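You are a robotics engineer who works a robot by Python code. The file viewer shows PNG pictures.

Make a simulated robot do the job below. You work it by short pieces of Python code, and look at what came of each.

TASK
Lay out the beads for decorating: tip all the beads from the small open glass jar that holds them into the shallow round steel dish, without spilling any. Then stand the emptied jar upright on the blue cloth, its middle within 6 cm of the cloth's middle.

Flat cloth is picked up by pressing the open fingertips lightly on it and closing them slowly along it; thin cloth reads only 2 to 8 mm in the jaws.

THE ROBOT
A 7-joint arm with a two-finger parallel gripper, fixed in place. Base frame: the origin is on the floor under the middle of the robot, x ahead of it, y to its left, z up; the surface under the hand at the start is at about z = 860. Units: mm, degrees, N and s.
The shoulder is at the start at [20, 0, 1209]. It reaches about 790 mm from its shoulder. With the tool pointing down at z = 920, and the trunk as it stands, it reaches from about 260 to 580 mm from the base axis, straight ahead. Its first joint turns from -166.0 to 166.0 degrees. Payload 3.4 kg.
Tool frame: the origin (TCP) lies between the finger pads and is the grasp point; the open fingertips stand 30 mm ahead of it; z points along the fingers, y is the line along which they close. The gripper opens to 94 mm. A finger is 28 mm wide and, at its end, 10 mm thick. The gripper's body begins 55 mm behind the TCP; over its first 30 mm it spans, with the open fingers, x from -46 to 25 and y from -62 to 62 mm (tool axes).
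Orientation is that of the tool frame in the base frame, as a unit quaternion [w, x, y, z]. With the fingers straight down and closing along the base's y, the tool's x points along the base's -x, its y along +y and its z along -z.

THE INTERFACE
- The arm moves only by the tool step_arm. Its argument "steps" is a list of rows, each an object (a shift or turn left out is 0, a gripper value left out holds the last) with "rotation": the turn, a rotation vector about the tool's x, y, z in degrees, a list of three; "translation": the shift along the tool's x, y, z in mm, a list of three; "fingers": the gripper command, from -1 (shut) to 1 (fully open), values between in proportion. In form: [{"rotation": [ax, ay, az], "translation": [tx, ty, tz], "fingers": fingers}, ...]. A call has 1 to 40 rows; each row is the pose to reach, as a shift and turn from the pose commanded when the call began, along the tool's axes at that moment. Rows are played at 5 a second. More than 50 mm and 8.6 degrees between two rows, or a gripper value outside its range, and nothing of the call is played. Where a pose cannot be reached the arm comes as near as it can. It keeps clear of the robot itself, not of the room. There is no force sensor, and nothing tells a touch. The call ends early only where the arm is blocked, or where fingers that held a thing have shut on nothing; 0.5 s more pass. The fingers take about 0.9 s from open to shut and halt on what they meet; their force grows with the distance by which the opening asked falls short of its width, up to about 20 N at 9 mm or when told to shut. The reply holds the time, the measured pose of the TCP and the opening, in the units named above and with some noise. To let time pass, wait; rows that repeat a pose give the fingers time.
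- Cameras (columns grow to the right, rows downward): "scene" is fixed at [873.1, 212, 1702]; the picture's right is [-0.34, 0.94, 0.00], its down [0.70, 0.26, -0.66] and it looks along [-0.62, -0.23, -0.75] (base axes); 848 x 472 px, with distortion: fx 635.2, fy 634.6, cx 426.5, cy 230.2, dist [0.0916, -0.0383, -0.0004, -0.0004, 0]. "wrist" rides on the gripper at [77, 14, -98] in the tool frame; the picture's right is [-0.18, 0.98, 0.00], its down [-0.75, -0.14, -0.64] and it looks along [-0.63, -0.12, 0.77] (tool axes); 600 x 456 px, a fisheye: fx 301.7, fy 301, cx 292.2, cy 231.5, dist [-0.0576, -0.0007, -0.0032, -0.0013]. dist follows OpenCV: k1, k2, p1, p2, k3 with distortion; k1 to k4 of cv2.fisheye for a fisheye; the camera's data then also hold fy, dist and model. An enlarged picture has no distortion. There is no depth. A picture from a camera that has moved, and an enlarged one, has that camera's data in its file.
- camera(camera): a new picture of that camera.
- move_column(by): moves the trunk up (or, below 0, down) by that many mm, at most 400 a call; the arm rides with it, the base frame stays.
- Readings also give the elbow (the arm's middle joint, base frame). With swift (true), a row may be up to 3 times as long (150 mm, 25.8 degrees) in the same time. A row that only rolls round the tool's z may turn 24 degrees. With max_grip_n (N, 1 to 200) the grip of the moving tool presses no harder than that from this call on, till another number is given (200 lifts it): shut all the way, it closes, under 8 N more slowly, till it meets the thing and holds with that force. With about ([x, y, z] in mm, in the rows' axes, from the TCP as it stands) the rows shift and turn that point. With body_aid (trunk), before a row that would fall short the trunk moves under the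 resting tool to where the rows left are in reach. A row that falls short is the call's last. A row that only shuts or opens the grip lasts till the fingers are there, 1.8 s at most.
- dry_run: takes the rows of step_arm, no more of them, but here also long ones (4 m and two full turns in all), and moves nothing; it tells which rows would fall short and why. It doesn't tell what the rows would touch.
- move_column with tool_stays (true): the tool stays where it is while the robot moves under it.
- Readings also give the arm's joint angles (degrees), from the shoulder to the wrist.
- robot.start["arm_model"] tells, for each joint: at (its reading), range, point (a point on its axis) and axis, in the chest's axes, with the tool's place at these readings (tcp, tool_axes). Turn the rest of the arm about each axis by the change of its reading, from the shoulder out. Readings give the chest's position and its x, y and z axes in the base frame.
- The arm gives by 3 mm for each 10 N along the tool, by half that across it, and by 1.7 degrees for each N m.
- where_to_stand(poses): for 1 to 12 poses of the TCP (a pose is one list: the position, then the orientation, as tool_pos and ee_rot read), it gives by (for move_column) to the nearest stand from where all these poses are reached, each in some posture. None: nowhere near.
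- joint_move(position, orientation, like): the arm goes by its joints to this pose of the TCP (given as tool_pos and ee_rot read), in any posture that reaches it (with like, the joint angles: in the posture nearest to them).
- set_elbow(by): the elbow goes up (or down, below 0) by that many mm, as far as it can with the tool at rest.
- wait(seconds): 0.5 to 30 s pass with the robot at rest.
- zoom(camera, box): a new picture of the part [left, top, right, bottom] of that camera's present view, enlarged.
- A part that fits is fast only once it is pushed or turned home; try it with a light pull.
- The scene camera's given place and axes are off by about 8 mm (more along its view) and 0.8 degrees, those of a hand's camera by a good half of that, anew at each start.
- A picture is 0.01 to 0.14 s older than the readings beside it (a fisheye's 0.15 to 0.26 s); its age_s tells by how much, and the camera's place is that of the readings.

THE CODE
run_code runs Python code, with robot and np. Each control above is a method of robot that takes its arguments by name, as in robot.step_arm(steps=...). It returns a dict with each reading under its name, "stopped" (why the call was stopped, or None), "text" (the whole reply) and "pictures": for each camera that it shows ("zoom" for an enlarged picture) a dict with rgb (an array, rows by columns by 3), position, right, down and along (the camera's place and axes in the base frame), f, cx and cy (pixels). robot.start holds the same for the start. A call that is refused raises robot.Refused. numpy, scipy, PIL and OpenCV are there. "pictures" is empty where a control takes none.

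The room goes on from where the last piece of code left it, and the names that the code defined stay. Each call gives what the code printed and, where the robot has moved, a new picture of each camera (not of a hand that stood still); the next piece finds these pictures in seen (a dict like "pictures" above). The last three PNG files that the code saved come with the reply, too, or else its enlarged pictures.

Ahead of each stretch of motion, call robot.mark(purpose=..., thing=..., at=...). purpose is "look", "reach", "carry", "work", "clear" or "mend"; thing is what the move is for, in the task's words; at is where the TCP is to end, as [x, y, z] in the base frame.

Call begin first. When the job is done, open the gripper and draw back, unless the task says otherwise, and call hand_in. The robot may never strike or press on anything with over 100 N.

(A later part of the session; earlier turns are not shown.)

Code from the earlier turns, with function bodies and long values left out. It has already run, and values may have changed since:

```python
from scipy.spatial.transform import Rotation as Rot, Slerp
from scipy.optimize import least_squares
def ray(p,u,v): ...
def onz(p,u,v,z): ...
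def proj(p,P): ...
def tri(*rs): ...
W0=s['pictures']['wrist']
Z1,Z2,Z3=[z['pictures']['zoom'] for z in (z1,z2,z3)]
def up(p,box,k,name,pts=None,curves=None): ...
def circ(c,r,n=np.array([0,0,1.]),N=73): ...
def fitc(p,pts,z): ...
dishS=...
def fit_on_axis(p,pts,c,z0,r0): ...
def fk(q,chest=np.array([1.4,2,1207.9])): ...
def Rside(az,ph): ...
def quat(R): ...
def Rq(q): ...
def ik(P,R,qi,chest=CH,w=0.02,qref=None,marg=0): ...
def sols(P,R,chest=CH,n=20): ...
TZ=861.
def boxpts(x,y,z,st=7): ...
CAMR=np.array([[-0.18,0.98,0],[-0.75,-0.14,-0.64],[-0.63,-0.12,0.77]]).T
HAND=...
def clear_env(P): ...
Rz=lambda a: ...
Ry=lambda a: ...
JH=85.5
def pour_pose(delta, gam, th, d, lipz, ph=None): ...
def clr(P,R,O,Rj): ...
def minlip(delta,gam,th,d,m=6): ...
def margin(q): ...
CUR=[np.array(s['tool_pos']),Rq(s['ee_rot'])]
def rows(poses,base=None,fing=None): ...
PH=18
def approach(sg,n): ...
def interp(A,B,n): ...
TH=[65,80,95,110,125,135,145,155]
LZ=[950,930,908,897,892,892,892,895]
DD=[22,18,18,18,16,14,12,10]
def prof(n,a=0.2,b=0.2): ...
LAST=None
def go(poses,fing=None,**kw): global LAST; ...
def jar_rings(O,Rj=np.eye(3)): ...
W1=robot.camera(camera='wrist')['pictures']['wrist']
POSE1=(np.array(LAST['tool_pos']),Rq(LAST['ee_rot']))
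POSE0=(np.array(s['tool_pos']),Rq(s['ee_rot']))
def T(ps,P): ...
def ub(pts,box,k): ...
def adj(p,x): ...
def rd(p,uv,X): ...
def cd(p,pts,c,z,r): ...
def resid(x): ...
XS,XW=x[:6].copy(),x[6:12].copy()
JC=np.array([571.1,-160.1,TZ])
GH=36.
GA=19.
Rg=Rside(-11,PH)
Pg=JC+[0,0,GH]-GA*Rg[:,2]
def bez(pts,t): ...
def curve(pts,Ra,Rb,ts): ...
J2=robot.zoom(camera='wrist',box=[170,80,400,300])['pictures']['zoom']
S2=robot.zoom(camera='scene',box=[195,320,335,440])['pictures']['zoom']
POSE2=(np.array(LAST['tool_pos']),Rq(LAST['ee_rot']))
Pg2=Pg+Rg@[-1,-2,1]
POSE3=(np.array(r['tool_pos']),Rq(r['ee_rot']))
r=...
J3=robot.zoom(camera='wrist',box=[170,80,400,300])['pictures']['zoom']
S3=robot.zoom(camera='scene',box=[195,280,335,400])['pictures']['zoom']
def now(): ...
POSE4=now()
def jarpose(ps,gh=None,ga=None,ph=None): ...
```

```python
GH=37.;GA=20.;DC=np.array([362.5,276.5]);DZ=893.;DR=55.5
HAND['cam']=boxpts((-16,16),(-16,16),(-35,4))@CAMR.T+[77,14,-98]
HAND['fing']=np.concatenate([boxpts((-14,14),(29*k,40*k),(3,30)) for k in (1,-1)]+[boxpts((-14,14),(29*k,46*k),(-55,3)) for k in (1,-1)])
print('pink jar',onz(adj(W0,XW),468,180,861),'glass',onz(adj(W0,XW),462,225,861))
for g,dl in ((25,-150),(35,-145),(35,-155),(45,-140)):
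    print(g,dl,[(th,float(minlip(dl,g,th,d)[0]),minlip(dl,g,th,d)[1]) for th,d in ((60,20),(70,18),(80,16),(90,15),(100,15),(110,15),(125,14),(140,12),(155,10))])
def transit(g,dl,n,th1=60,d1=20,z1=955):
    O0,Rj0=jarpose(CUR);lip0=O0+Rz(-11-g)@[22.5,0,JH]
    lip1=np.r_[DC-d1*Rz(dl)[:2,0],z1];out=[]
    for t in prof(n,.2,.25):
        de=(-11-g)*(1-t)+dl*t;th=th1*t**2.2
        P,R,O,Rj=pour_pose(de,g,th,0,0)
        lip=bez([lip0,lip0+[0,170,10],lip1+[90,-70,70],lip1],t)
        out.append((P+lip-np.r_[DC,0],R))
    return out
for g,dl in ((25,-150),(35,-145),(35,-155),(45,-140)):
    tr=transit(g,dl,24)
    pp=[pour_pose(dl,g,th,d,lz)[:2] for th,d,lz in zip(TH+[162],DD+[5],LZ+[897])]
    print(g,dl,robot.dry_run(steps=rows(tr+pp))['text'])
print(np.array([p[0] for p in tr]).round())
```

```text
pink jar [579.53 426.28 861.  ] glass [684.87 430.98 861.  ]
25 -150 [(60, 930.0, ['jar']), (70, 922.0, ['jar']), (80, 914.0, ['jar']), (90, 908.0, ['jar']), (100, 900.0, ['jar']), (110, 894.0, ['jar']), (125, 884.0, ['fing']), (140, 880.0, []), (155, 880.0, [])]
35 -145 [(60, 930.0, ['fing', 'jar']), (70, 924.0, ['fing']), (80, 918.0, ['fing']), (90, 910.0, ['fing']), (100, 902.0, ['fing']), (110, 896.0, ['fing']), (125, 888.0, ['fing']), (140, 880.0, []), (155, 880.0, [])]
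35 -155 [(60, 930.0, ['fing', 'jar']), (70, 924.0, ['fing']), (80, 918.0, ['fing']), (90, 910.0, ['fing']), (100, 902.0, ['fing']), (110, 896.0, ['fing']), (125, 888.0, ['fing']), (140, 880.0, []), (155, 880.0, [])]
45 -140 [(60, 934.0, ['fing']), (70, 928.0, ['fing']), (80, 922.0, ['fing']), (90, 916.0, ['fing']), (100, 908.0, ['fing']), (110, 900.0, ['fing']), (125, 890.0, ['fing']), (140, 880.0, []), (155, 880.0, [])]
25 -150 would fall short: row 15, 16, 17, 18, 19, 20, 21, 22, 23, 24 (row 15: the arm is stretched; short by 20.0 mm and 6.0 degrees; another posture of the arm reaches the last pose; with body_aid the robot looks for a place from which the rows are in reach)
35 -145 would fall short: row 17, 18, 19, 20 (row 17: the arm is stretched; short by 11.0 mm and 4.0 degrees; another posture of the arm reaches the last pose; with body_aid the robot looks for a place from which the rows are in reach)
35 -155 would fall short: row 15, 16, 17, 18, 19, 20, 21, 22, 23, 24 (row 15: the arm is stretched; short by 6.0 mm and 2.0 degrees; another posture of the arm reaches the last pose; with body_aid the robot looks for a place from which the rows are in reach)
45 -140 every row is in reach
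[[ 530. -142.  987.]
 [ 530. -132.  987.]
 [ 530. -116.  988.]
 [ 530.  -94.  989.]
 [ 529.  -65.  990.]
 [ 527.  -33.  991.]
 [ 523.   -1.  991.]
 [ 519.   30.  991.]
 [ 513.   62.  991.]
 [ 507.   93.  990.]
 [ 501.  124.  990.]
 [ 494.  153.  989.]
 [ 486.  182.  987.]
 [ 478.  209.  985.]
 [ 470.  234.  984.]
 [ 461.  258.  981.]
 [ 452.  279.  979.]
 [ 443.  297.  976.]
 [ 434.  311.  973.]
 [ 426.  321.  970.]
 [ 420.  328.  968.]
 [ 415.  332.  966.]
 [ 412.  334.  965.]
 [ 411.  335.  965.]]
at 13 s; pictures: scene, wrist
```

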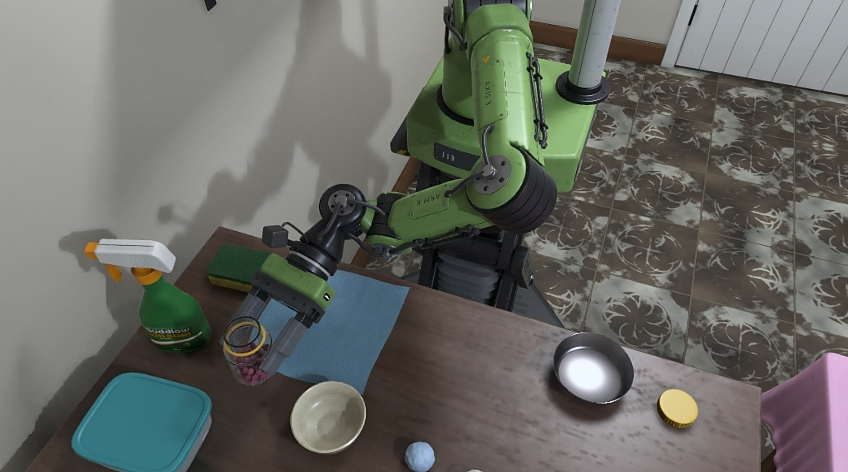

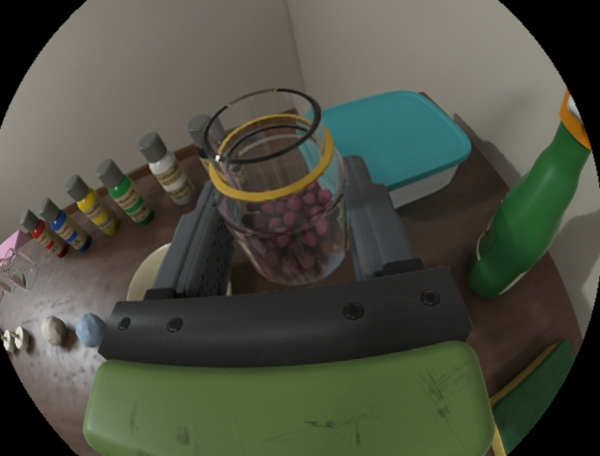

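```python
from scipy.interpolate import PchipInterpolator as PC
GAM=35
KT=[60,70,80,90,100,110,125,140,155,170]
fdl=PC(KT,[-125,-129,-133,-137,-140,-143,-146,-148,-149,-149])
fd=PC(KT,[17,16,15,15,15,15,14,12,12,12])
fz=PC(KT,[945,930,920,911,904,898,893,891,892,895])
def PP(th): return pour_pose(float(fdl(th)),GAM,th,float(fd(th)),float(fz(th)))
for th in KT: print(th,{k:round(min(v)) for k,v in clr(*PP(th)).items()})
def transit(n):
    O0,Rj0=jarpose(CUR);lip0=O0+Rz(-11-GAM)@[22.5,0,JH];dl=float(fdl(60))
    lip1=np.r_[DC-fd(60)*Rz(dl)[:2,0],fz(60)];out=[]
    for t in prof(n,.2,.3):
        P,R,O,Rj=pour_pose((-11-GAM)*(1-t)+dl*t,GAM,60*t**2,0,0)
        lip=bez([lip0,lip0+[-50,150,5],lip1+[50,-70,55],lip1],t)
        out.append((P+lip-np.r_[DC,0],R))
    return out
tr=transit(24)
def maxstep(ps):
    ps=[tuple(CUR)]+list(ps)
    return max(np.linalg.norm(a[0]-b[0]) for a,b in zip(ps,ps[1:])),max(np.degrees(Rot.from_matrix(a[1].T@b[1]).magnitude()) for a,b in zip(ps,ps[1:]))
mc=min(min(min(v) for v in clr(P,R,*jarpose((P,R))).values()) for P,R in tr)
tx=robot.dry_run(steps=rows(tr+[PP(t)[:2] for t in KT[1:]]))['text'];print(tx,maxstep(tr),mc)
if tx.startswith('every') and mc>12:
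    robot.mark(purpose='carry',thing='jar of beads, to the steel dish',at=[float(v) for v in tr[-1][0]])
    r=go(tr)
```

```text
60 {'fing': 21, 'body': 95, 'box': 111, 'cam': 140, 'wrist': 177, 'jar': 19}
70 {'fing': 13, 'body': 83, 'box': 105, 'cam': 121, 'wrist': 165, 'jar': 14}
80 {'fing': 9, 'body': 74, 'box': 102, 'cam': 104, 'wrist': 156, 'jar': 12}
90 {'fing': 7, 'body': 66, 'box': 100, 'cam': 87, 'wrist': 145, 'jar': 11}
100 {'fing': 8, 'body': 59, 'box': 97, 'cam': 73, 'wrist': 134, 'jar': 11}
110 {'fing': 9, 'body': 52, 'box': 94, 'cam': 60, 'wrist': 122, 'jar': 12}
125 {'fing': 13, 'body': 43, 'box': 91, 'cam': 48, 'wrist': 107, 'jar': 17}
140 {'fing': 20, 'body': 36, 'box': 85, 'cam': 39, 'wrist': 98, 'jar': 25}
155 {'fing': 29, 'body': 28, 'box': 77, 'cam': 27, 'wrist': 90, 'jar': 31}
170 {'fing': 28, 'body': 21, 'box': 69, 'cam': 17, 'wrist': 78, 'jar': 25}
every row is in reach (np.float64(34.207335372716635), np.float64(6.817611851045788)) 8.954131361861934
at 13 s; pictures: scene, wrist
```

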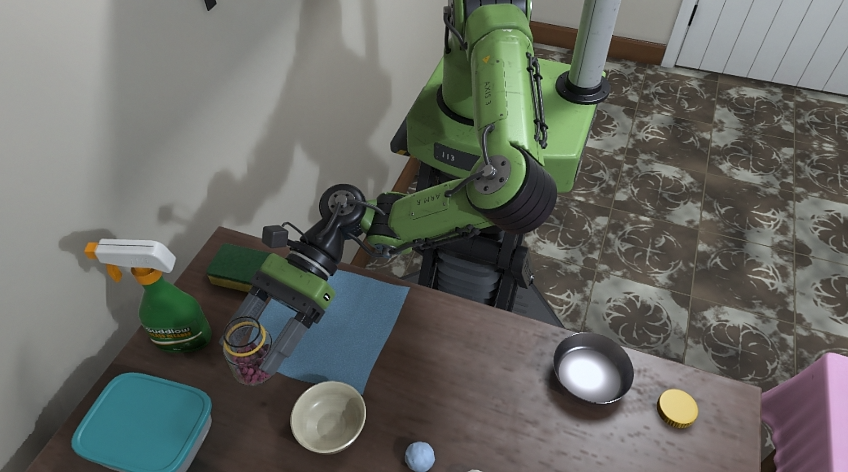

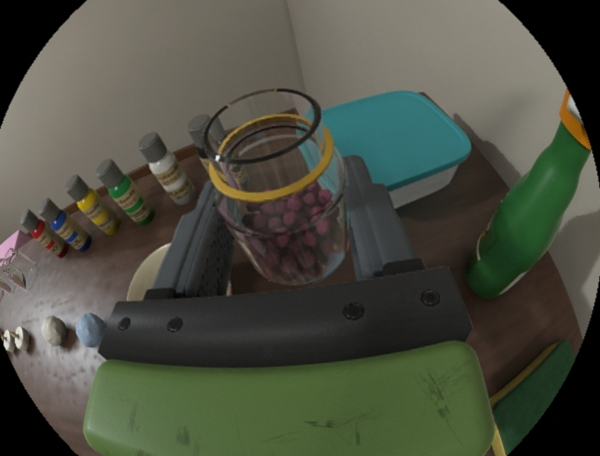

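```python
def transit(n):
    O0,Rj0=jarpose(CUR);lip0=O0+Rz(-11-GAM)@[22.5,0,JH];dl=float(fdl(60))
    lip1=np.r_[DC-fd(60)*Rz(dl)[:2,0],fz(60)];out=[]
    for t in prof(n,.2,.3):
        P,R,O,Rj=pour_pose((-11-GAM)*(1-t)+dl*t,GAM,60*t**2,0,0)
        lip=bez([lip0,lip0+[-50,150,10],lip1+[55,-60,85],lip1],t)
        out.append((P+lip-np.r_[DC,0],R))
    return out
tr=transit(24)
mcs=[round(min(min(v) for v in clr(P,R,*jarpose((P,R))).values())) for P,R in tr]
tx=robot.dry_run(steps=rows(tr+[PP(t)[:2] for t in KT[1:]]))['text'];print(tx,maxstep(tr),mcs)
if tx.startswith('every') and min(mcs)>14:
    robot.mark(purpose='carry',thing='jar of beads, to the steel dish',at=[float(v) for v in tr[-1][0]])
    r=go(tr)
```

```text
every row is in reach (np.float64(34.637631284462216), np.float64(6.817611851045788)) [83, 83, 84, 85, 85, 86, 85, 84, 83, 81, 78, 75, 68, 51, 37, 28, 23, 19, 19, 20, 20, 19, 19, 19]
OFF time: 18.2
tool_pos: [404.3, 345.8, 960.5]
ee_rot: [0.035, -0.541, 0.789, -0.288]
width: 57.7
joint angles: [-62.6, 76.0, -7.9, 54.6, 42.7, 53.1, -42.9]
elbow: [172.7, 281.9, 1253.9]
joints allow a turn about the tool's z of: [250.0, -220.0]
trunk travel left (down, up): [-328.0, 58.0]
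chest position: [1.2, 3.1, 1207.1]
chest axes: [[1.0, 0.0, -0.0014], [0.0, 1.0, -0.0025], [0.0014, 0.0025, 1.0]]
t 18.2 pos [404.3 345.8 960.5] err [9.  3.5 3.7] 0.9 w 57.7 q [-62.6, 76.0, -7.9, 54.6, 42.7, 53.1, -42.9] elbow [172.7, 281.9, 1253.9] chest [1.2, 3.1, 1207.1] None
at 18 s; pictures: scene, wrist
```

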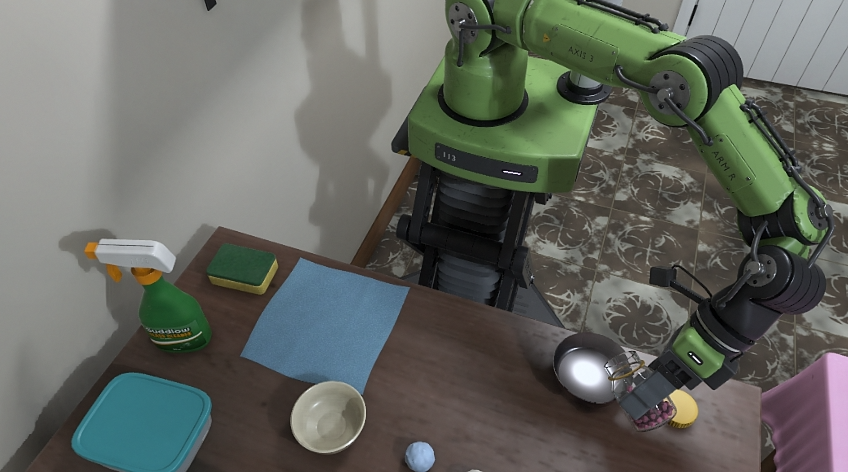

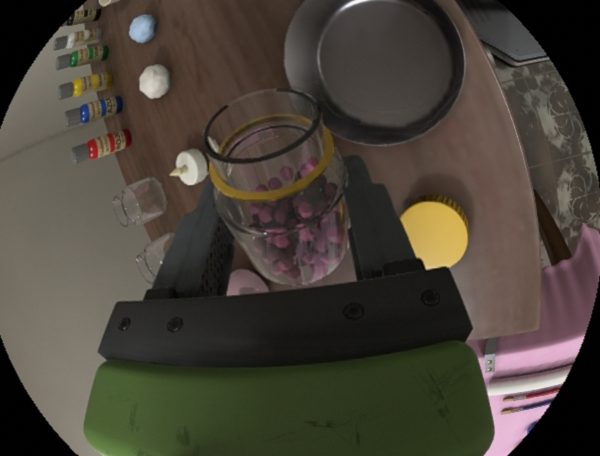

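```python
W5=robot.camera(camera='wrist')['pictures']['wrist']
S5=robot.zoom(camera='scene',box=[540,310,720,445])['pictures']['zoom']
POSE5=now()
cv=[circ(np.r_[DC,DZ],DR)]+jar_rings(*jarpose(POSE5))+[np.array([[291,y,TZ] for y in range(150,480,10)])]
up(adj(W5,XW),(190,0,560,290),3,'a.png',curves=cv)
up(W5,(260,0,500,160),5,'b.png')
up(adj(S5,XS),(100,0,750,475),1.5,'c.png',curves=cv)
```

```text
at 18 s; pictures: a.png, b.png, c.png
```

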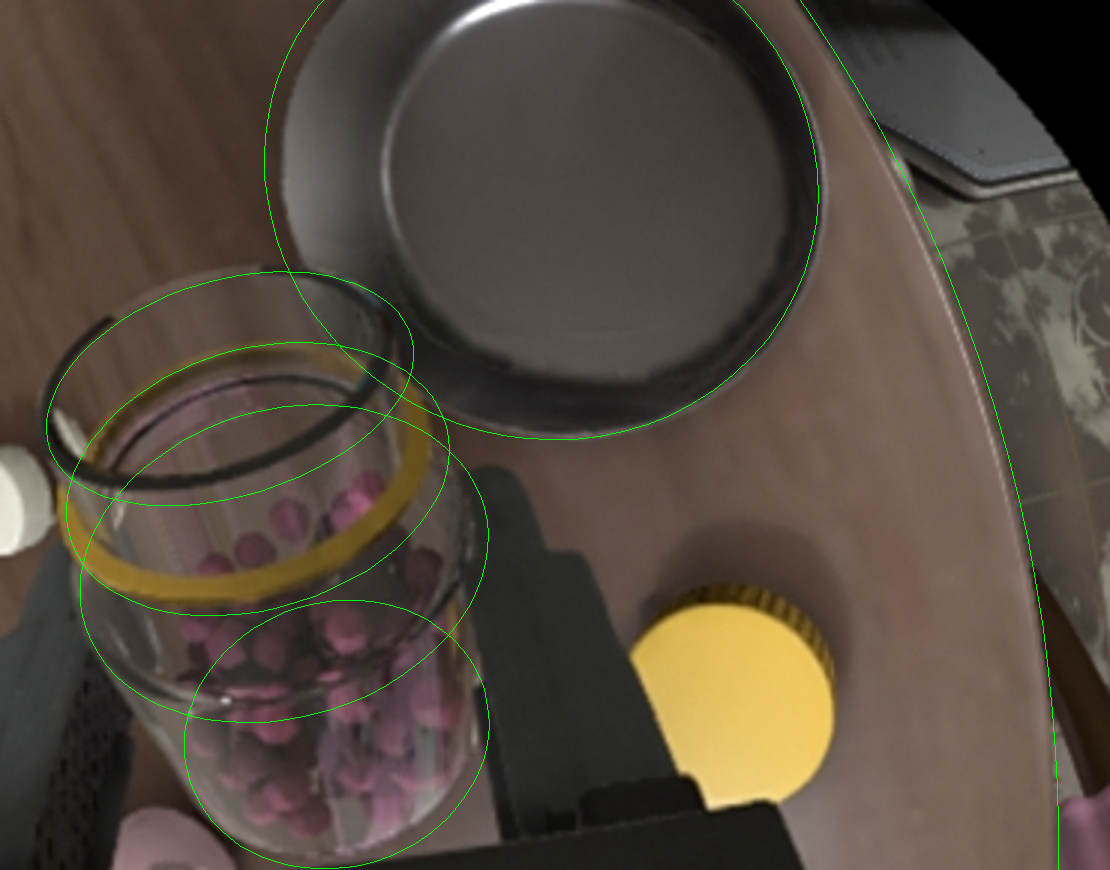

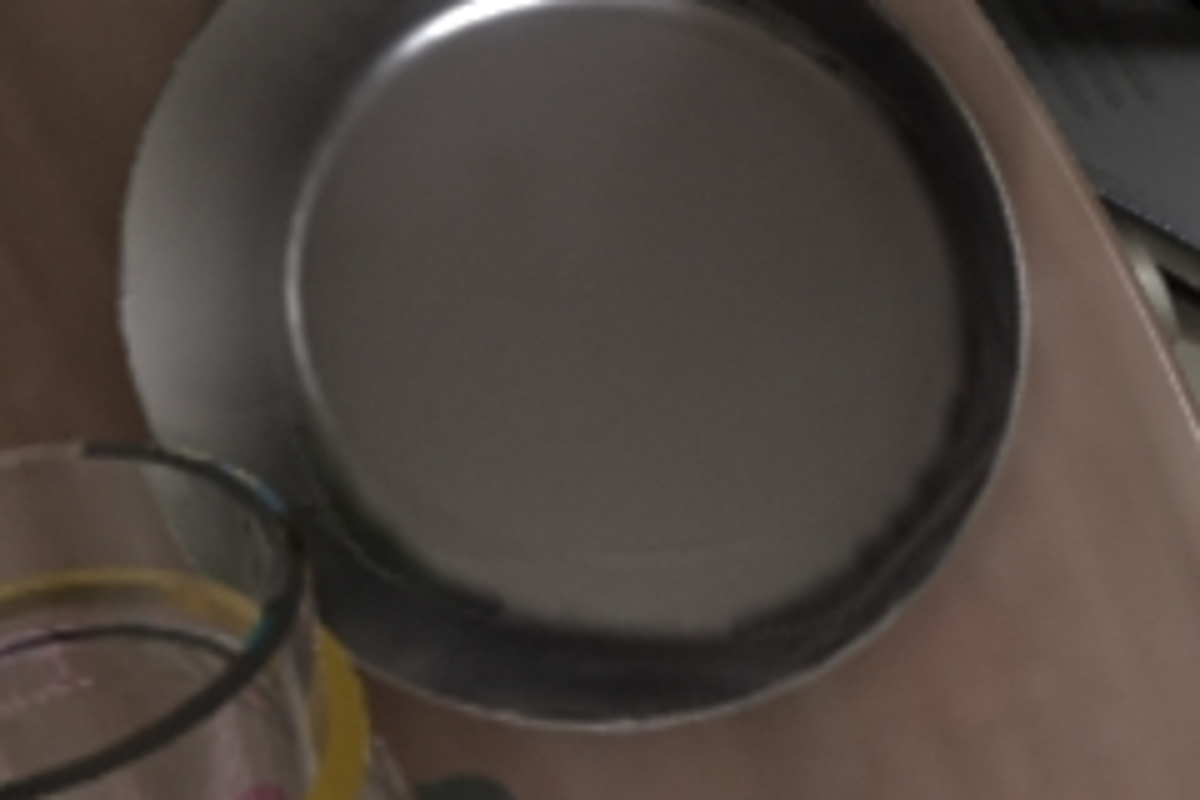

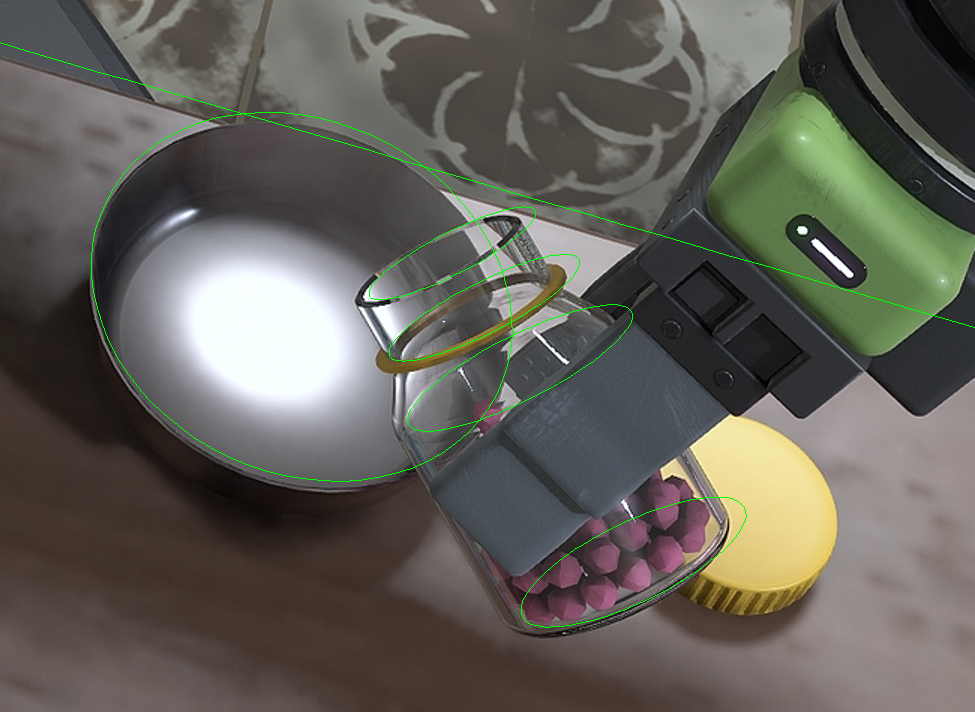

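```python
dishW5=ub([(222,3),(160,90),(124,210),(122,320),(150,430),(360,670),(480,716),(620,731),(760,702),(900,610),(990,490),(1028,330),(1000,190),(945,75),(882,3)],(260,0),5)
for z in (884,888,892,896): print(z,fitc(adj(W5,XW),dishW5,z),fitc(W5,dishW5,z),fitc(adj(Z2,XS),dishS,z))
rimJ3=ub([(182,310),(205,240),(265,181),(350,138),(460,118),(545,132),(600,168),(624,230),(603,295),(545,355),(460,403),(350,427),(260,415),(203,372)],(0,0),1.6)
baseJ3=ub([(420,826),(470,853),(530,861),(600,845),(670,800),(712,735)],(0,0),1.6)
rimS5=ub([(355,300),(385,269),(440,236),(490,216),(520,220),(505,243),(450,279),(400,301),(370,307)],(100,0),1.5)
baseS5=ub([(515,630),(545,637),(600,626),(660,598),(710,562),(728,538)],(100,0),1.5)
def ringd(p,pts,O,Rj,z,r):
    C=circ([0,0,z],r,N=721)@Rj.T+O;out=[]
    for uv in pts:
        o,d=ray(p,*uv);out.append(np.linalg.norm(np.cross(C-o,d),axis=1).min())
    return np.array(out)
def f(x):
    gh,ga,ph=x[:3];xw=XW+np.r_[x[6:9],0,0,0]
    O,Rj=jarpose(POSE4,gh,ga,ph);O5,Rj5=jarpose((POSE5[0]+x[3:6],POSE5[1]),gh,ga,ph)
    tips=[rd(adj(S5,XS),uv,T((POSE5[0]+x[3:6],POSE5[1]),P)) for uv,P in zip(ub([(430,487),(510,577)],(100,0),1.5),[(13,-38,29.5),(-13,-38,29.5)])]
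    return np.r_[ringd(adj(J3,xw),rimJ3,O,Rj,JH,22.4),ringd(adj(J3,xw),baseJ3,O,Rj,1.5,29.4),ringd(adj(S5,XS),rimS5,O5,Rj5,JH,22.4),ringd(adj(S5,XS),baseS5,O5,Rj5,1.5,29.4),x[3:6]/4,x[6:9]/1.5,np.concatenate(tips)]
so=least_squares(f,[37,20,18,0,0,0,0,0,0]);print(so.x,so.cost)
```

```text
884 (array([362.47, 276.  ]), np.float64(57.1), np.float64(0.22)) (array([364.58, 276.57]), np.float64(57.0), np.float64(0.23)) (array([359.79, 277.46]), np.float64(55.9), np.float64(0.18))
888 (array([361.52, 277.07]), np.float64(55.8), np.float64(0.21)) (array([363.64, 277.64]), np.float64(55.6), np.float64(0.22)) (array([362.28, 277.13]), np.float64(55.6), np.float64(0.18))
892 (array([360.57, 278.15]), np.float64(54.4), np.float64(0.21)) (array([362.71, 278.71]), np.float64(54.3), np.float64(0.22)) (array([364.78, 276.8 ]), np.float64(55.4), np.float64(0.18))
896 (array([359.61, 279.23]), np.float64(53.1), np.float64(0.2)) (array([361.77, 279.77]), np.float64(52.9), np.float64(0.21)) (array([367.28, 276.47]), np.float64(55.1), np.float64(0.18))
[37.42 18.84 17.85  5.22 -3.82  1.31  1.22  0.05 -1.14] 4.965655747148421
at 18 s; pictures: none, as the robot has not moved
```

```python
def camT(p): return np.array(p['position']),np.stack([p['right'],p['down'],p['along']],1)
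pc,Rc=camT(W0);RcT=POSE0[1].T@Rc;pcT=POSE0[1].T@(pc-POSE0[0]);print(pcT)
def pose_from_cam(p):
    pc,Rc=camT(p);R=Rot.from_matrix(Rc@RcT.T).as_matrix();return pc-R@pcT,R
for p,ps_ in ((W1,POSE1),(J2,POSE2),(J3,POSE4),(W5,POSE5)):
    P,R=pose_from_cam(p);print(P,P-ps_[0],np.degrees(Rot.from_matrix(ps_[1].T@R).as_rotvec()))
for i in range(3):
    c=robot.camera(camera='wrist');P,R=pose_from_cam(c['pictures']['wrist']);print(P,np.degrees(Rot.from_matrix(POSE5[1].T@R).as_rotvec()))
print(c['text'])
print(fk(np.array(LAST['joint angles']),np.zeros(3))[0]@np.array(LAST['chest axes'])+LAST['chest position'])
```

```text
[ 77.06  15.16 -97.48]
[ 483.95 -141.92  943.69] [-0.35 -0.72 -1.11] [ 0.06  0.12 -0.19]
[ 553.55 -157.48  906.55] [0.45 0.22 1.55] [ 0.1   0.02 -0.15]
[ 529.77 -142.19  986.5 ] [-0.53  0.91 -1.  ] [-0.1  -0.04 -0.14]
[404.97 344.63 959.94] [ 0.67 -1.17 -0.56] [ 0.07  0.13 -0.25]
[404.97 344.63 959.94] [ 0.07  0.13 -0.25]
[404.97 344.63 959.94] [ 0.07  0.13 -0.25]
[404.97 344.63 959.94] [ 0.07  0.13 -0.25]
taken
[402.88 343.89 960.77]
at 18 s; pictures: none, as the robot has not moved
```

```python
DC=np.array([362.3,277.2]);DZ=888.5;DR=55.7;GH=37.4;GA=19.5
CUR[0]=np.array([404.3,345.0,960.3])
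fz=PC(KT,[945,929,917,907.5,900,894,889,888,890,893])
for th in KT: print(th,{k:round(min(v)) for k,v in clr(*PP(th)).items()})
def pourseg(t0,t1,n,a=.2,b=.2):
    P0,R0=PP(t0)[:2];dP=CUR[0]-P0;dR=Rot.from_matrix(R0.T@CUR[1]).as_rotvec();out=[]
    for i,t in enumerate(prof(n,a,b)):
        P,R=PP(t0+(t1-t0)*t)[:2];w=max(0,1-(i+1)/6)
        out.append((P+dP*w,R@Rot.from_rotvec(dR*w).as_matrix()))
    return out
def state():
    O,Rj=jarpose(now());a=Rj[:,2];dn=np.array([0,0,-1.]);dn-=a*(a@dn);dn/=np.linalg.norm(dn)
    print('tilt',round(np.degrees(np.arccos(a[2])),1),'lip',(O+JH*a+22.5*dn-np.r_[DC,0]).round(1),{k:round(min(v)) for k,v in clr(*now(),O,Rj).items()})
robot.mark(purpose='work',thing='tip the beads from the jar into the steel dish',at=[float(v) for v in PP(150)[0]])
r=go(pourseg(60,86,11,.2,.3));state()
S6=robot.zoom(camera='scene',box=[540,310,700,430])['pictures']['zoom']
J6=robot.zoom(camera='wrist',box=[190,40,480,290])['pictures']['zoom']
```

```text
60 {'fing': 25, 'body': 99, 'box': 114, 'cam': 145, 'wrist': 180, 'jar': 22}
70 {'fing': 16, 'body': 86, 'box': 108, 'cam': 124, 'wrist': 168, 'jar': 17}
80 {'fing': 10, 'body': 75, 'box': 103, 'cam': 105, 'wrist': 157, 'jar': 14}
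90 {'fing': 7, 'body': 66, 'box': 100, 'cam': 88, 'wrist': 146, 'jar': 12}
100 {'fing': 7, 'body': 59, 'box': 97, 'cam': 72, 'wrist': 134, 'jar': 11}
110 {'fing': 8, 'body': 51, 'box': 94, 'cam': 59, 'wrist': 122, 'jar': 12}
125 {'fing': 12, 'body': 43, 'box': 91, 'cam': 48, 'wrist': 107, 'jar': 17}
140 {'fing': 21, 'body': 36, 'box': 86, 'cam': 37, 'wrist': 98, 'jar': 26}
155 {'fing': 32, 'body': 30, 'box': 79, 'cam': 26, 'wrist': 89, 'jar': 29}
170 {'fing': 30, 'body': 22, 'box': 71, 'cam': 17, 'wrist': 77, 'jar': 26}
t 20.6 pos [396.3 326.5 946.3] err [-1.  -0.1  0.6] 0.35 w 57.7 q [-54.9, 66.6, 11.3, 85.5, 48.4, 13.4, -10.9] elbow [193.8, 259.5, 1306.8] chest [1.5, 2.9, 1209.4] None
tilt 85.7 lip [  9.5  10.3 911.9] {'fing': 8, 'body': 71, 'box': 102, 'cam': 96, 'wrist': 151, 'jar': 13}
at 21 s; pictures: scene, wrist, 074_zoom.png, 075_zoom.png
```

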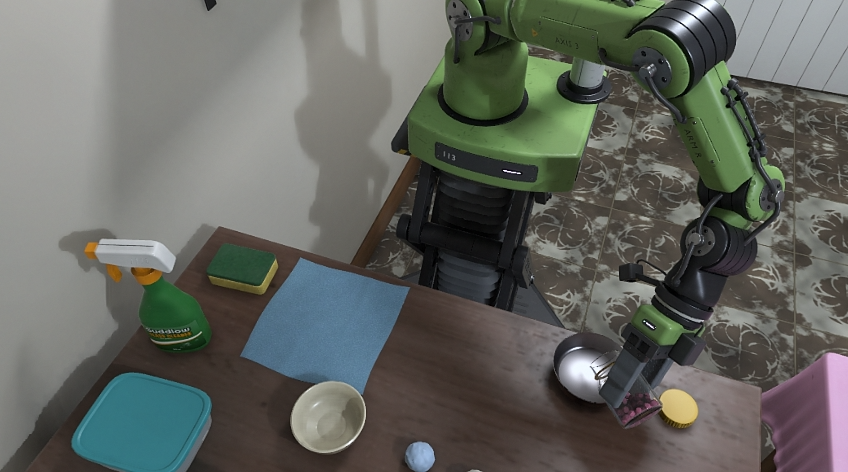

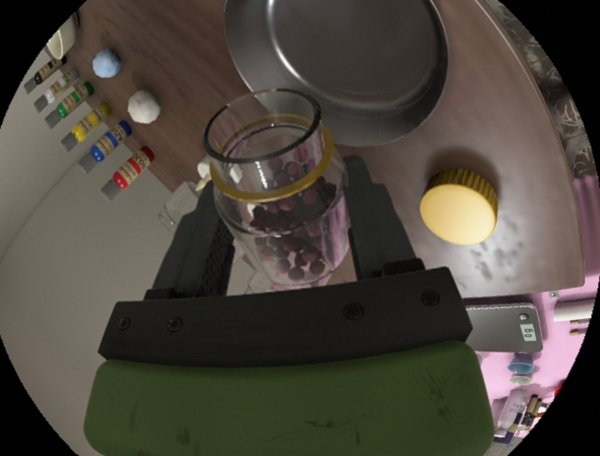

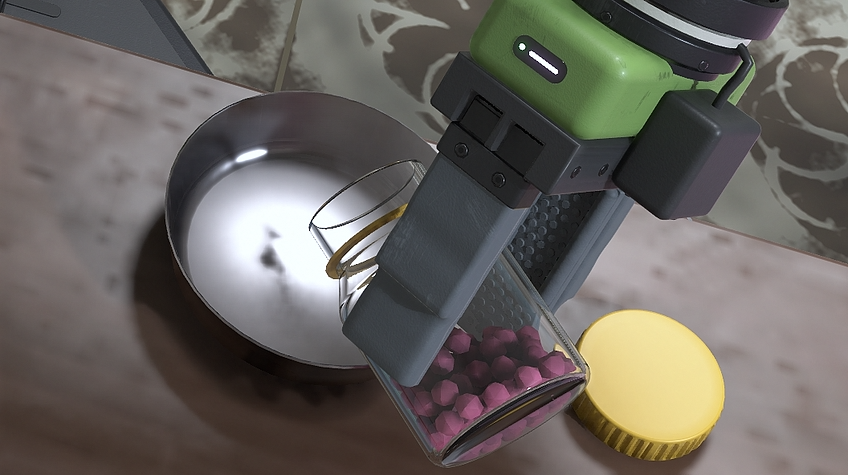

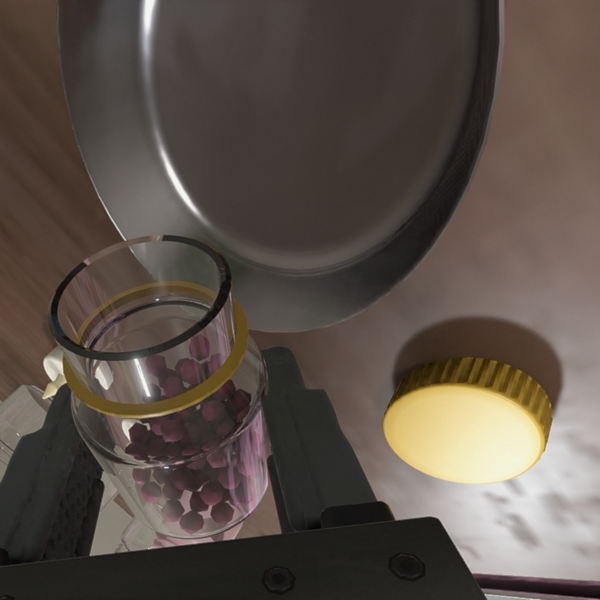

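```python
def overlay():
    W=robot.camera(camera='wrist')['pictures']['wrist']
    S=robot.zoom(camera='scene',box=[525,305,685,425])['pictures']['zoom']
    cv=[circ(np.r_[DC,DZ],DR)]+jar_rings(*jarpose(now()))[::3]
    up(adj(W,XW),(130,0,520,300),2.6,'a.png',curves=cv)
    up(adj(S,XS),(100,0,750,475),1.5,'b.png',curves=cv)
    return W,S
W6,S6=overlay()
```

```text
at 21 s; pictures: a.png, b.png
```

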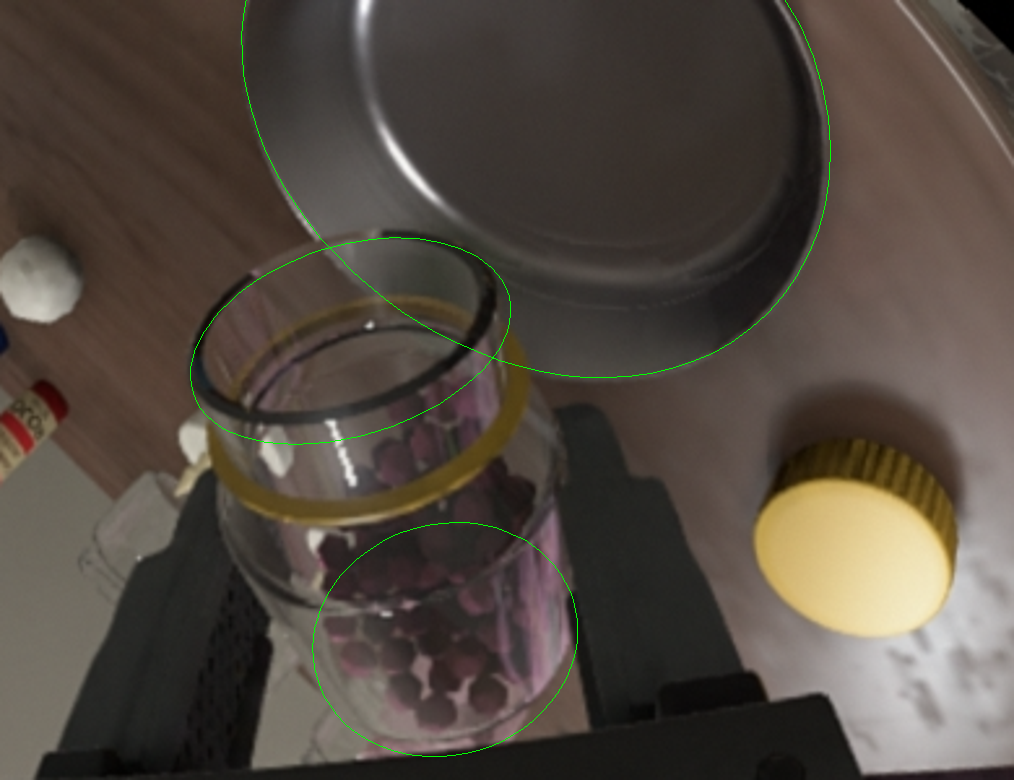

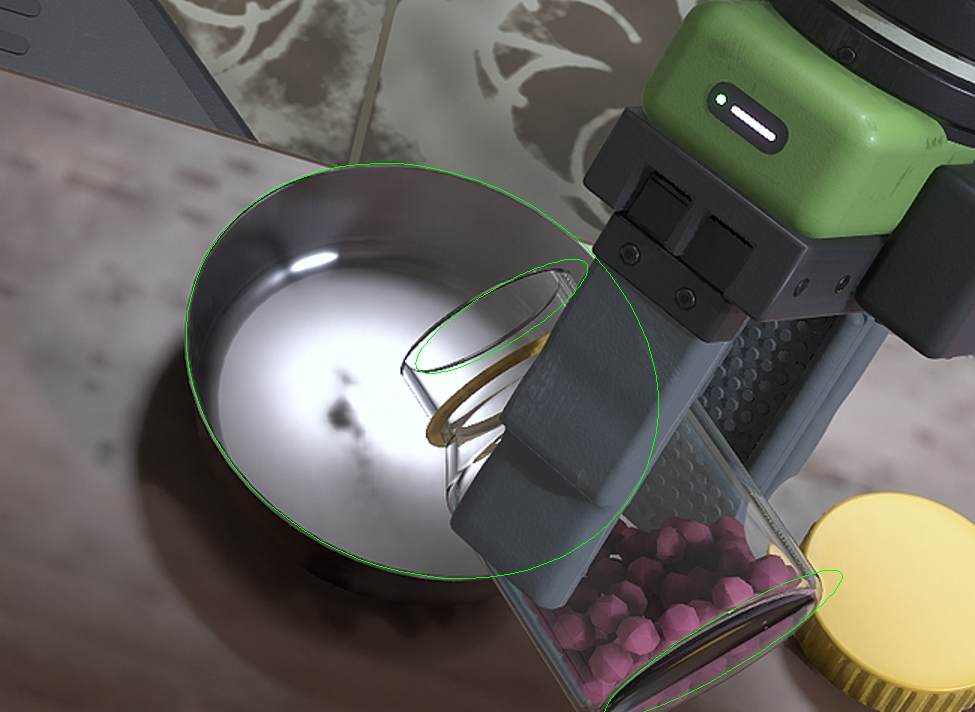

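```python
fz=PC(KT,[945,929,917,908.5,901.5,895.5,890,889,890,893])
r=go(pourseg(86,120,32,.1,.12));state()
S7=robot.zoom(camera='scene',box=[520,305,690,432])['pictures']['zoom']
J7=robot.zoom(camera='wrist',box=[180,40,440,290])['pictures']['zoom']
```

```text
t 27.7 pos [381.9 304.8 945.8] err [-0.6  0.6  1. ] 0.49 w 57.7 q [-62.3, 72.5, 10.7, 103.9, 66.3, -15.0, 40.2] elbow [160.7, 284.2, 1271.6] chest [1.4, 2.9, 1209.4] None
tilt 119.7 lip [ 11.    8.6 892.3] {'fing': 12, 'body': 48, 'box': 94, 'cam': 53, 'wrist': 114, 'jar': 17}
at 28 s; pictures: scene, wrist, 080_zoom.png, 081_zoom.png
```

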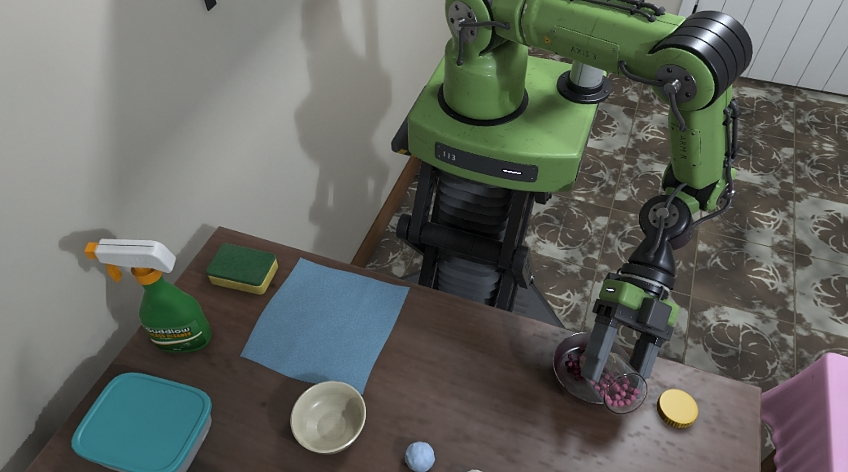

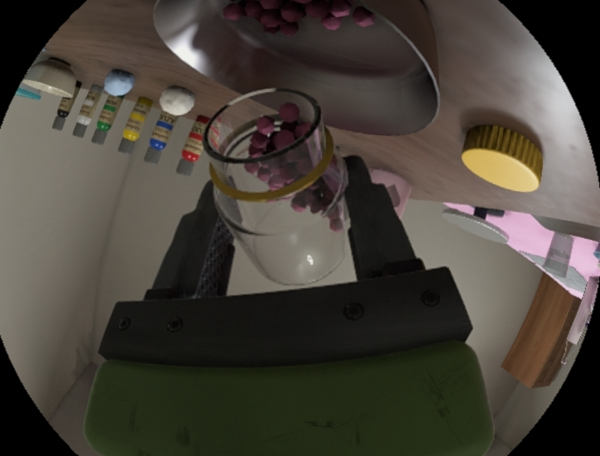

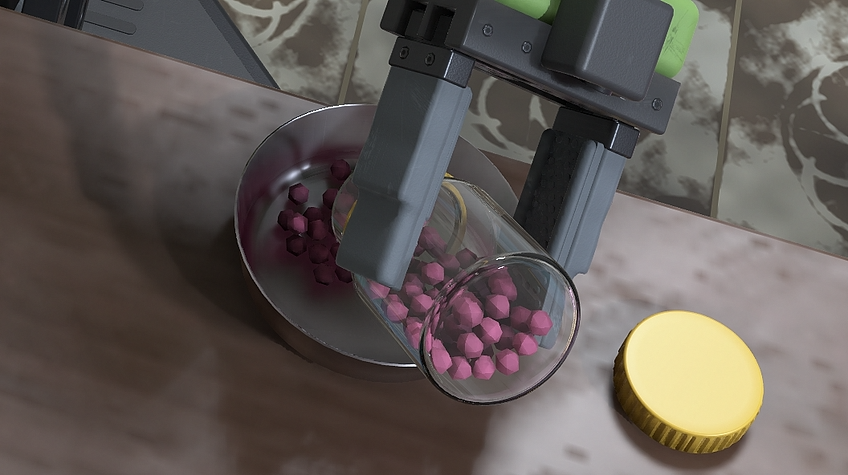

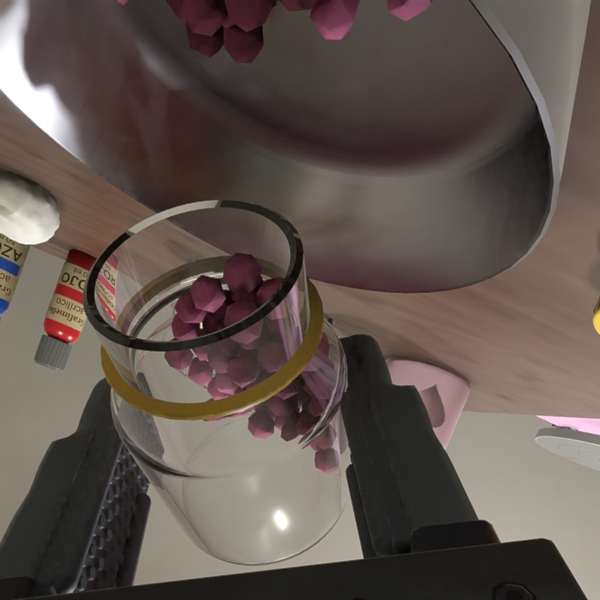

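```python
def clear_env(P):
    dt=np.hypot(np.maximum(P[:,2]-TZ,0),np.maximum(290-P[:,0],0));ins=(P[:,2]<TZ)&(P[:,0]>290)
    dt[ins]=-np.minimum(TZ-P[ins,2],P[ins,0]-290)
    r=np.linalg.norm(P[:,:2]-DC,axis=1)
    return dt.min(),np.hypot(r-DR,np.maximum(P[:,2]-DZ,0)).min()
fd=PC(KT,[17,16,15,15,15,15,15,17,17,15])
fz=PC(KT,[945,929,917,908.5,901.5,895.5,891,891,893,896])
for th in (140,150,157,165,170):
    P,R=PP(th)[:2];C=HAND['cam']@R.T+P
    print(th,{k:round(min(v)) for k,v in clr(*PP(th)).items()},'cam',C.min(0).round(),C.max(0).round())
ps=pourseg(120,157,32,.12,.12)
tx=robot.dry_run(steps=rows(ps))['text'];print(tx)
if tx.startswith('every'):
    r=go(ps);state()
    S8=robot.zoom(camera='scene',box=[500,290,690,432])['pictures']['zoom']
    J8=robot.zoom(camera='wrist',box=[160,40,420,290])['pictures']['zoom']
```

```text
140 {'fing': 24, 'body': 38, 'box': 89, 'cam': 34, 'wrist': 96, 'jar': 25} cam [215. 261. 868.] [265. 301. 919.]
150 {'fing': 31, 'body': 34, 'box': 84, 'cam': 25, 'wrist': 91, 'jar': 31} cam [216. 266. 848.] [267. 302. 899.]
157 {'fing': 35, 'body': 30, 'box': 81, 'cam': 20, 'wrist': 84, 'jar': 32} cam [218. 269. 836.] [270. 303. 886.]
165 {'fing': 34, 'body': 25, 'box': 76, 'cam': 16, 'wrist': 77, 'jar': 33} cam [222. 271. 821.] [274. 305. 872.]
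170 {'fing': 33, 'body': 22, 'box': 73, 'cam': 14, 'wrist': 74, 'jar': 31} cam [226. 272. 812.] [276. 308. 865.]
every row is in reach
t 35.7 pos [354.3 286.  948. ] err [-1.4  0.4  1.2] 0.38 w 57.7 q [-92.7, 97.7, -18.9, 100.9, 68.6, 0.6, 95.1] elbow [14.8, 314.0, 1133.8] chest [1.2, 3.1, 1209.2] None
tilt 156.7 lip [ 12.9   8.9 894.4] {'fing': 36, 'body': 32, 'box': 82, 'cam': 22, 'wrist': 86, 'jar': 33}
at 36 s; pictures: scene, wrist, 085_zoom.png, 086_zoom.png
```

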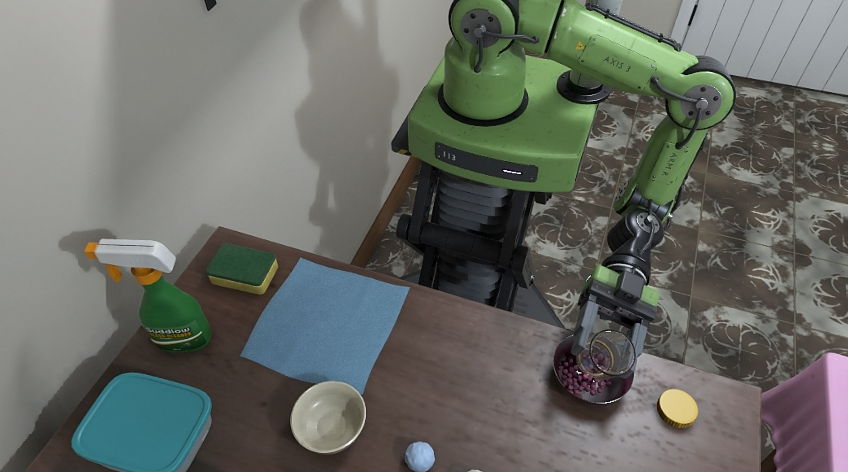

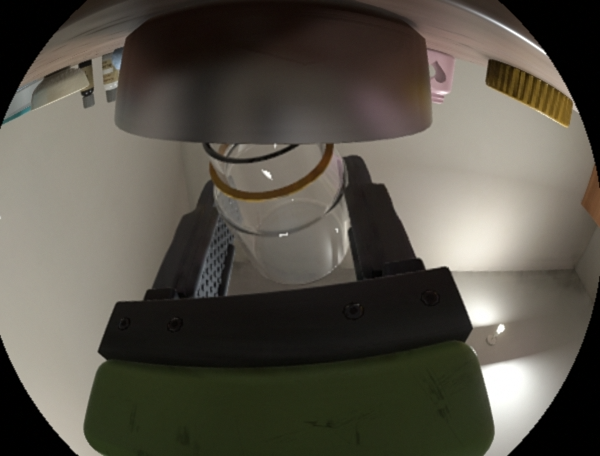

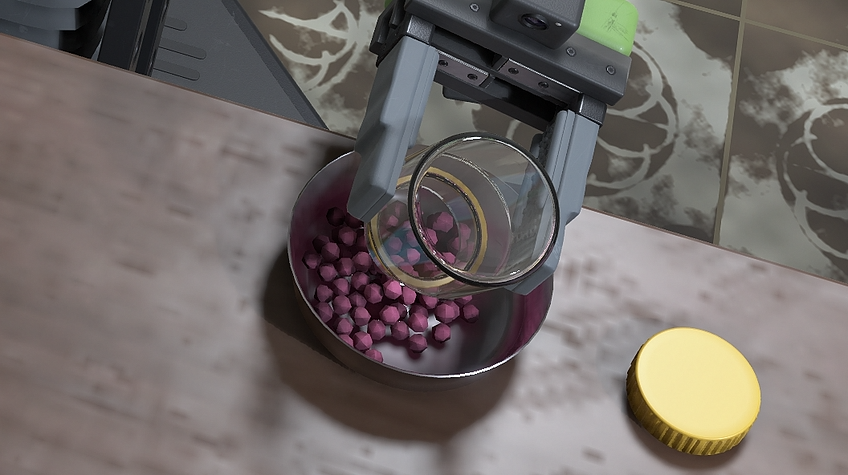

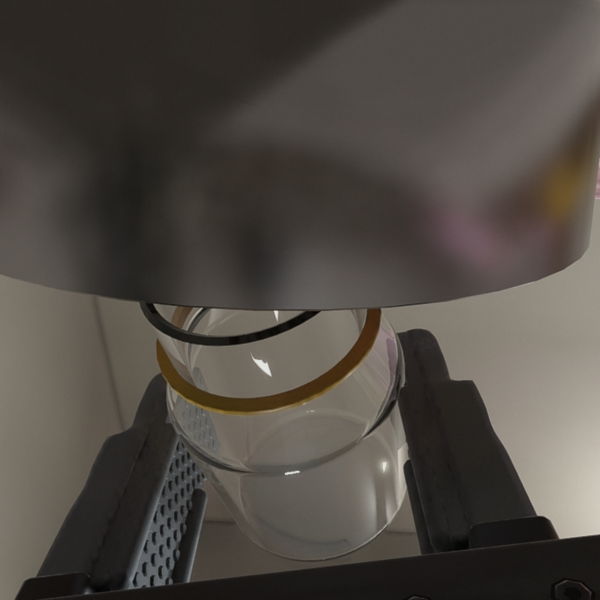

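```python
S9=robot.zoom(camera='scene',box=[555,325,655,400])['pictures']['zoom']
up(S9,(200,0,650,420),2.3,'a.png')
CC=np.array([406.2,-119.6,TZ+1.5])
def place_pose(az,h=0):
    R=Rside(az,PH);return CC+[0,0,GH+h]-GA*R[:,2],R
def back(az,n=30,h=14):
    P1,R1=place_pose(az,h);sl=Slerp([0,1],Rot.from_matrix([CUR[1],R1]));out=[]
    Rm=PP(90)[1]
    for t in prof(n,.15,.2):
        t=min(t,1)
        P=bez([CUR[0],CUR[0]+[0,0,130],P1+[10,130,130],P1+[0,0,70],P1],t)
        u=min(1,t/0.95)
        R=sl(u).as_matrix()
        ax=np.cross([0,0,1],R[:,2]);ax/=np.linalg.norm(ax)
        R=Rot.from_rotvec(ax*np.radians(DIP)*np.sin(np.pi*u)).as_matrix()@R
        out.append((P,R))
    return out
DIP=0
for az in (-11,-30,-45,-60):
    ps=back(az)
    print(az,robot.dry_run(steps=rows(ps+[place_pose(az,0),(place_pose(az,0)[0]-50*Rside(az,PH)[:,2],Rside(az,PH)),(place_pose(az,70)[0]-80*Rside(az,PH)[:,2],Rside(az,PH))]))['text'],maxstep(ps))
    print([round(min(min(v) for v in clr(P,R,*jarpose((P,R))).values())) for P,R in ps]);print([round(np.degrees(np.arcsin(-R[2,2]))) for P,R in ps])
    ss=[q for q in sols(*place_pose(az),n=10) if q[6]<20 and q[1]>0]
    if ss: q=max(ss,key=margin);print(q.round(),fk(q)[2][3:6].round())
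```

```text
-11 would fall short: row 8, 9, 10, 11, 12, 13, 14, 15, 16, 17, 18, 19, 20, 21, 22, 23, 24, 25, 26, 27, 28, 29, 30, 31, 32, 33 (row 8: the arm would meet the robot's body; short by 13.0 mm and 4.0 degrees; no clear posture reaches the last pose from here; it does with the tool turned by [9.0, -2.0, 29.0] degrees about the base axes; with body_aid the robot looks for a place from which the rows are in reach) (np.float64(25.170248829583127), np.float64(7.041170839529015))
[20, 22, 28, 39, 48, 64, 74, 83, 94, 105, 115, 125, 125, 121, 116, 111, 104, 95, 86, 77, 68, 60, 51, 43, 36, 30, 24, 19, 16, 16]
[1, 1, 2, 2, 3, 4, 5, 7, 8, 9, 10, 11, 12, 13, 14, 15, 16, 17, 18, 18, 18, 19, 19, 19, 18, 18, 18, 18, 18, 18]
[  29.   89.   13.  131.   34. -111. -165.] [[ 307. -147. 1183.]
 [ 244.  -71. 1023.]
 [ 197.  -79.  969.]]
-30 would fall short: row 12, 13, 14, 15, 16, 17, 18, 19, 20, 21, 22, 23, 24, 25, 26, 27, 28, 29, 30, 31, 32, 33 (row 12: the arm would meet the robot's body; short by 24.0 mm and 6.0 degrees; no clear posture reaches the last pose from here; it does with the tool turned by [-8.0, 5.0, -29.0] degrees about the base axes; with body_aid the robot looks for a place from which the rows are in reach) (np.float64(24.793324700368593), np.float64(6.922988847188703))
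[21, 23, 31, 42, 53, 67, 76, 89, 95, 104, 115, 123, 122, 119, 114, 109, 102, 93, 84, 75, 67, 58, 50, 42, 35, 30, 24, 19, 16, 16]
[1, 2, 3, 4, 6, 8, 10, 12, 14, 16, 17, 19, 20, 21, 22, 23, 24, 24, 24, 24, 23, 23, 22, 20, 19, 18, 18, 18, 18, 18]
[-47. 115. -26. 130.  72. -38. -29.] [[ 221.  194. 1046.]
 [ 175.   39.  950.]
 [ 221.  -13.  969.]]
-45 would fall short: row 15, 32, 33 (row 15: joint 4 at its end (1 is at the shoulder); short by 26.0 mm and 7.0 degrees; the last pose is in reach with the trunk moved by -300.0 mm; with body_aid the robot looks for a place from which the rows are in reach) (np.float64(24.55315031035195), np.float64(6.8434135577171915))
[21, 24, 32, 44, 57, 66, 76, 88, 93, 103, 114, 122, 121, 119, 113, 108, 100, 91, 83, 74, 66, 57, 49, 42, 35, 30, 24, 19, 16, 16]
[1, 2, 4, 6, 9, 11, 14, 16, 19, 21, 23, 25, 26, 28, 29, 29, 30, 29, 29, 28, 27, 26, 24, 22, 20, 18, 18, 18, 18, 18]
[-49. 102. -26. 123.  51. -23. -52.] [[ 234.  223. 1111.]
 [ 222.   95.  974.]
 [ 255.   31.  969.]]
-60 every row is in reach (np.float64(24.383608160124), np.float64(6.777531656704333))
[21, 25, 34, 47, 58, 65, 75, 88, 92, 101, 113, 121, 120, 118, 113, 106, 98, 90, 81, 73, 65, 57, 49, 41, 35, 30, 24, 19, 16, 16]
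[2, 3, 5, 7, 11, 14, 17, 20, 23, 26, 29, 31, 33, 34, 35, 35, 35, 35, 34, 33, 31, 29, 26, 23, 21, 18, 18, 18, 18, 18]
[-47.  95. -25. 114.  43.  -3. -64.] [[ 249.  222. 1151.]
 [ 268.  127.  990.]
 [ 299.   65.  969.]]
at 36 s; pictures: scene, wrist, a.png
```

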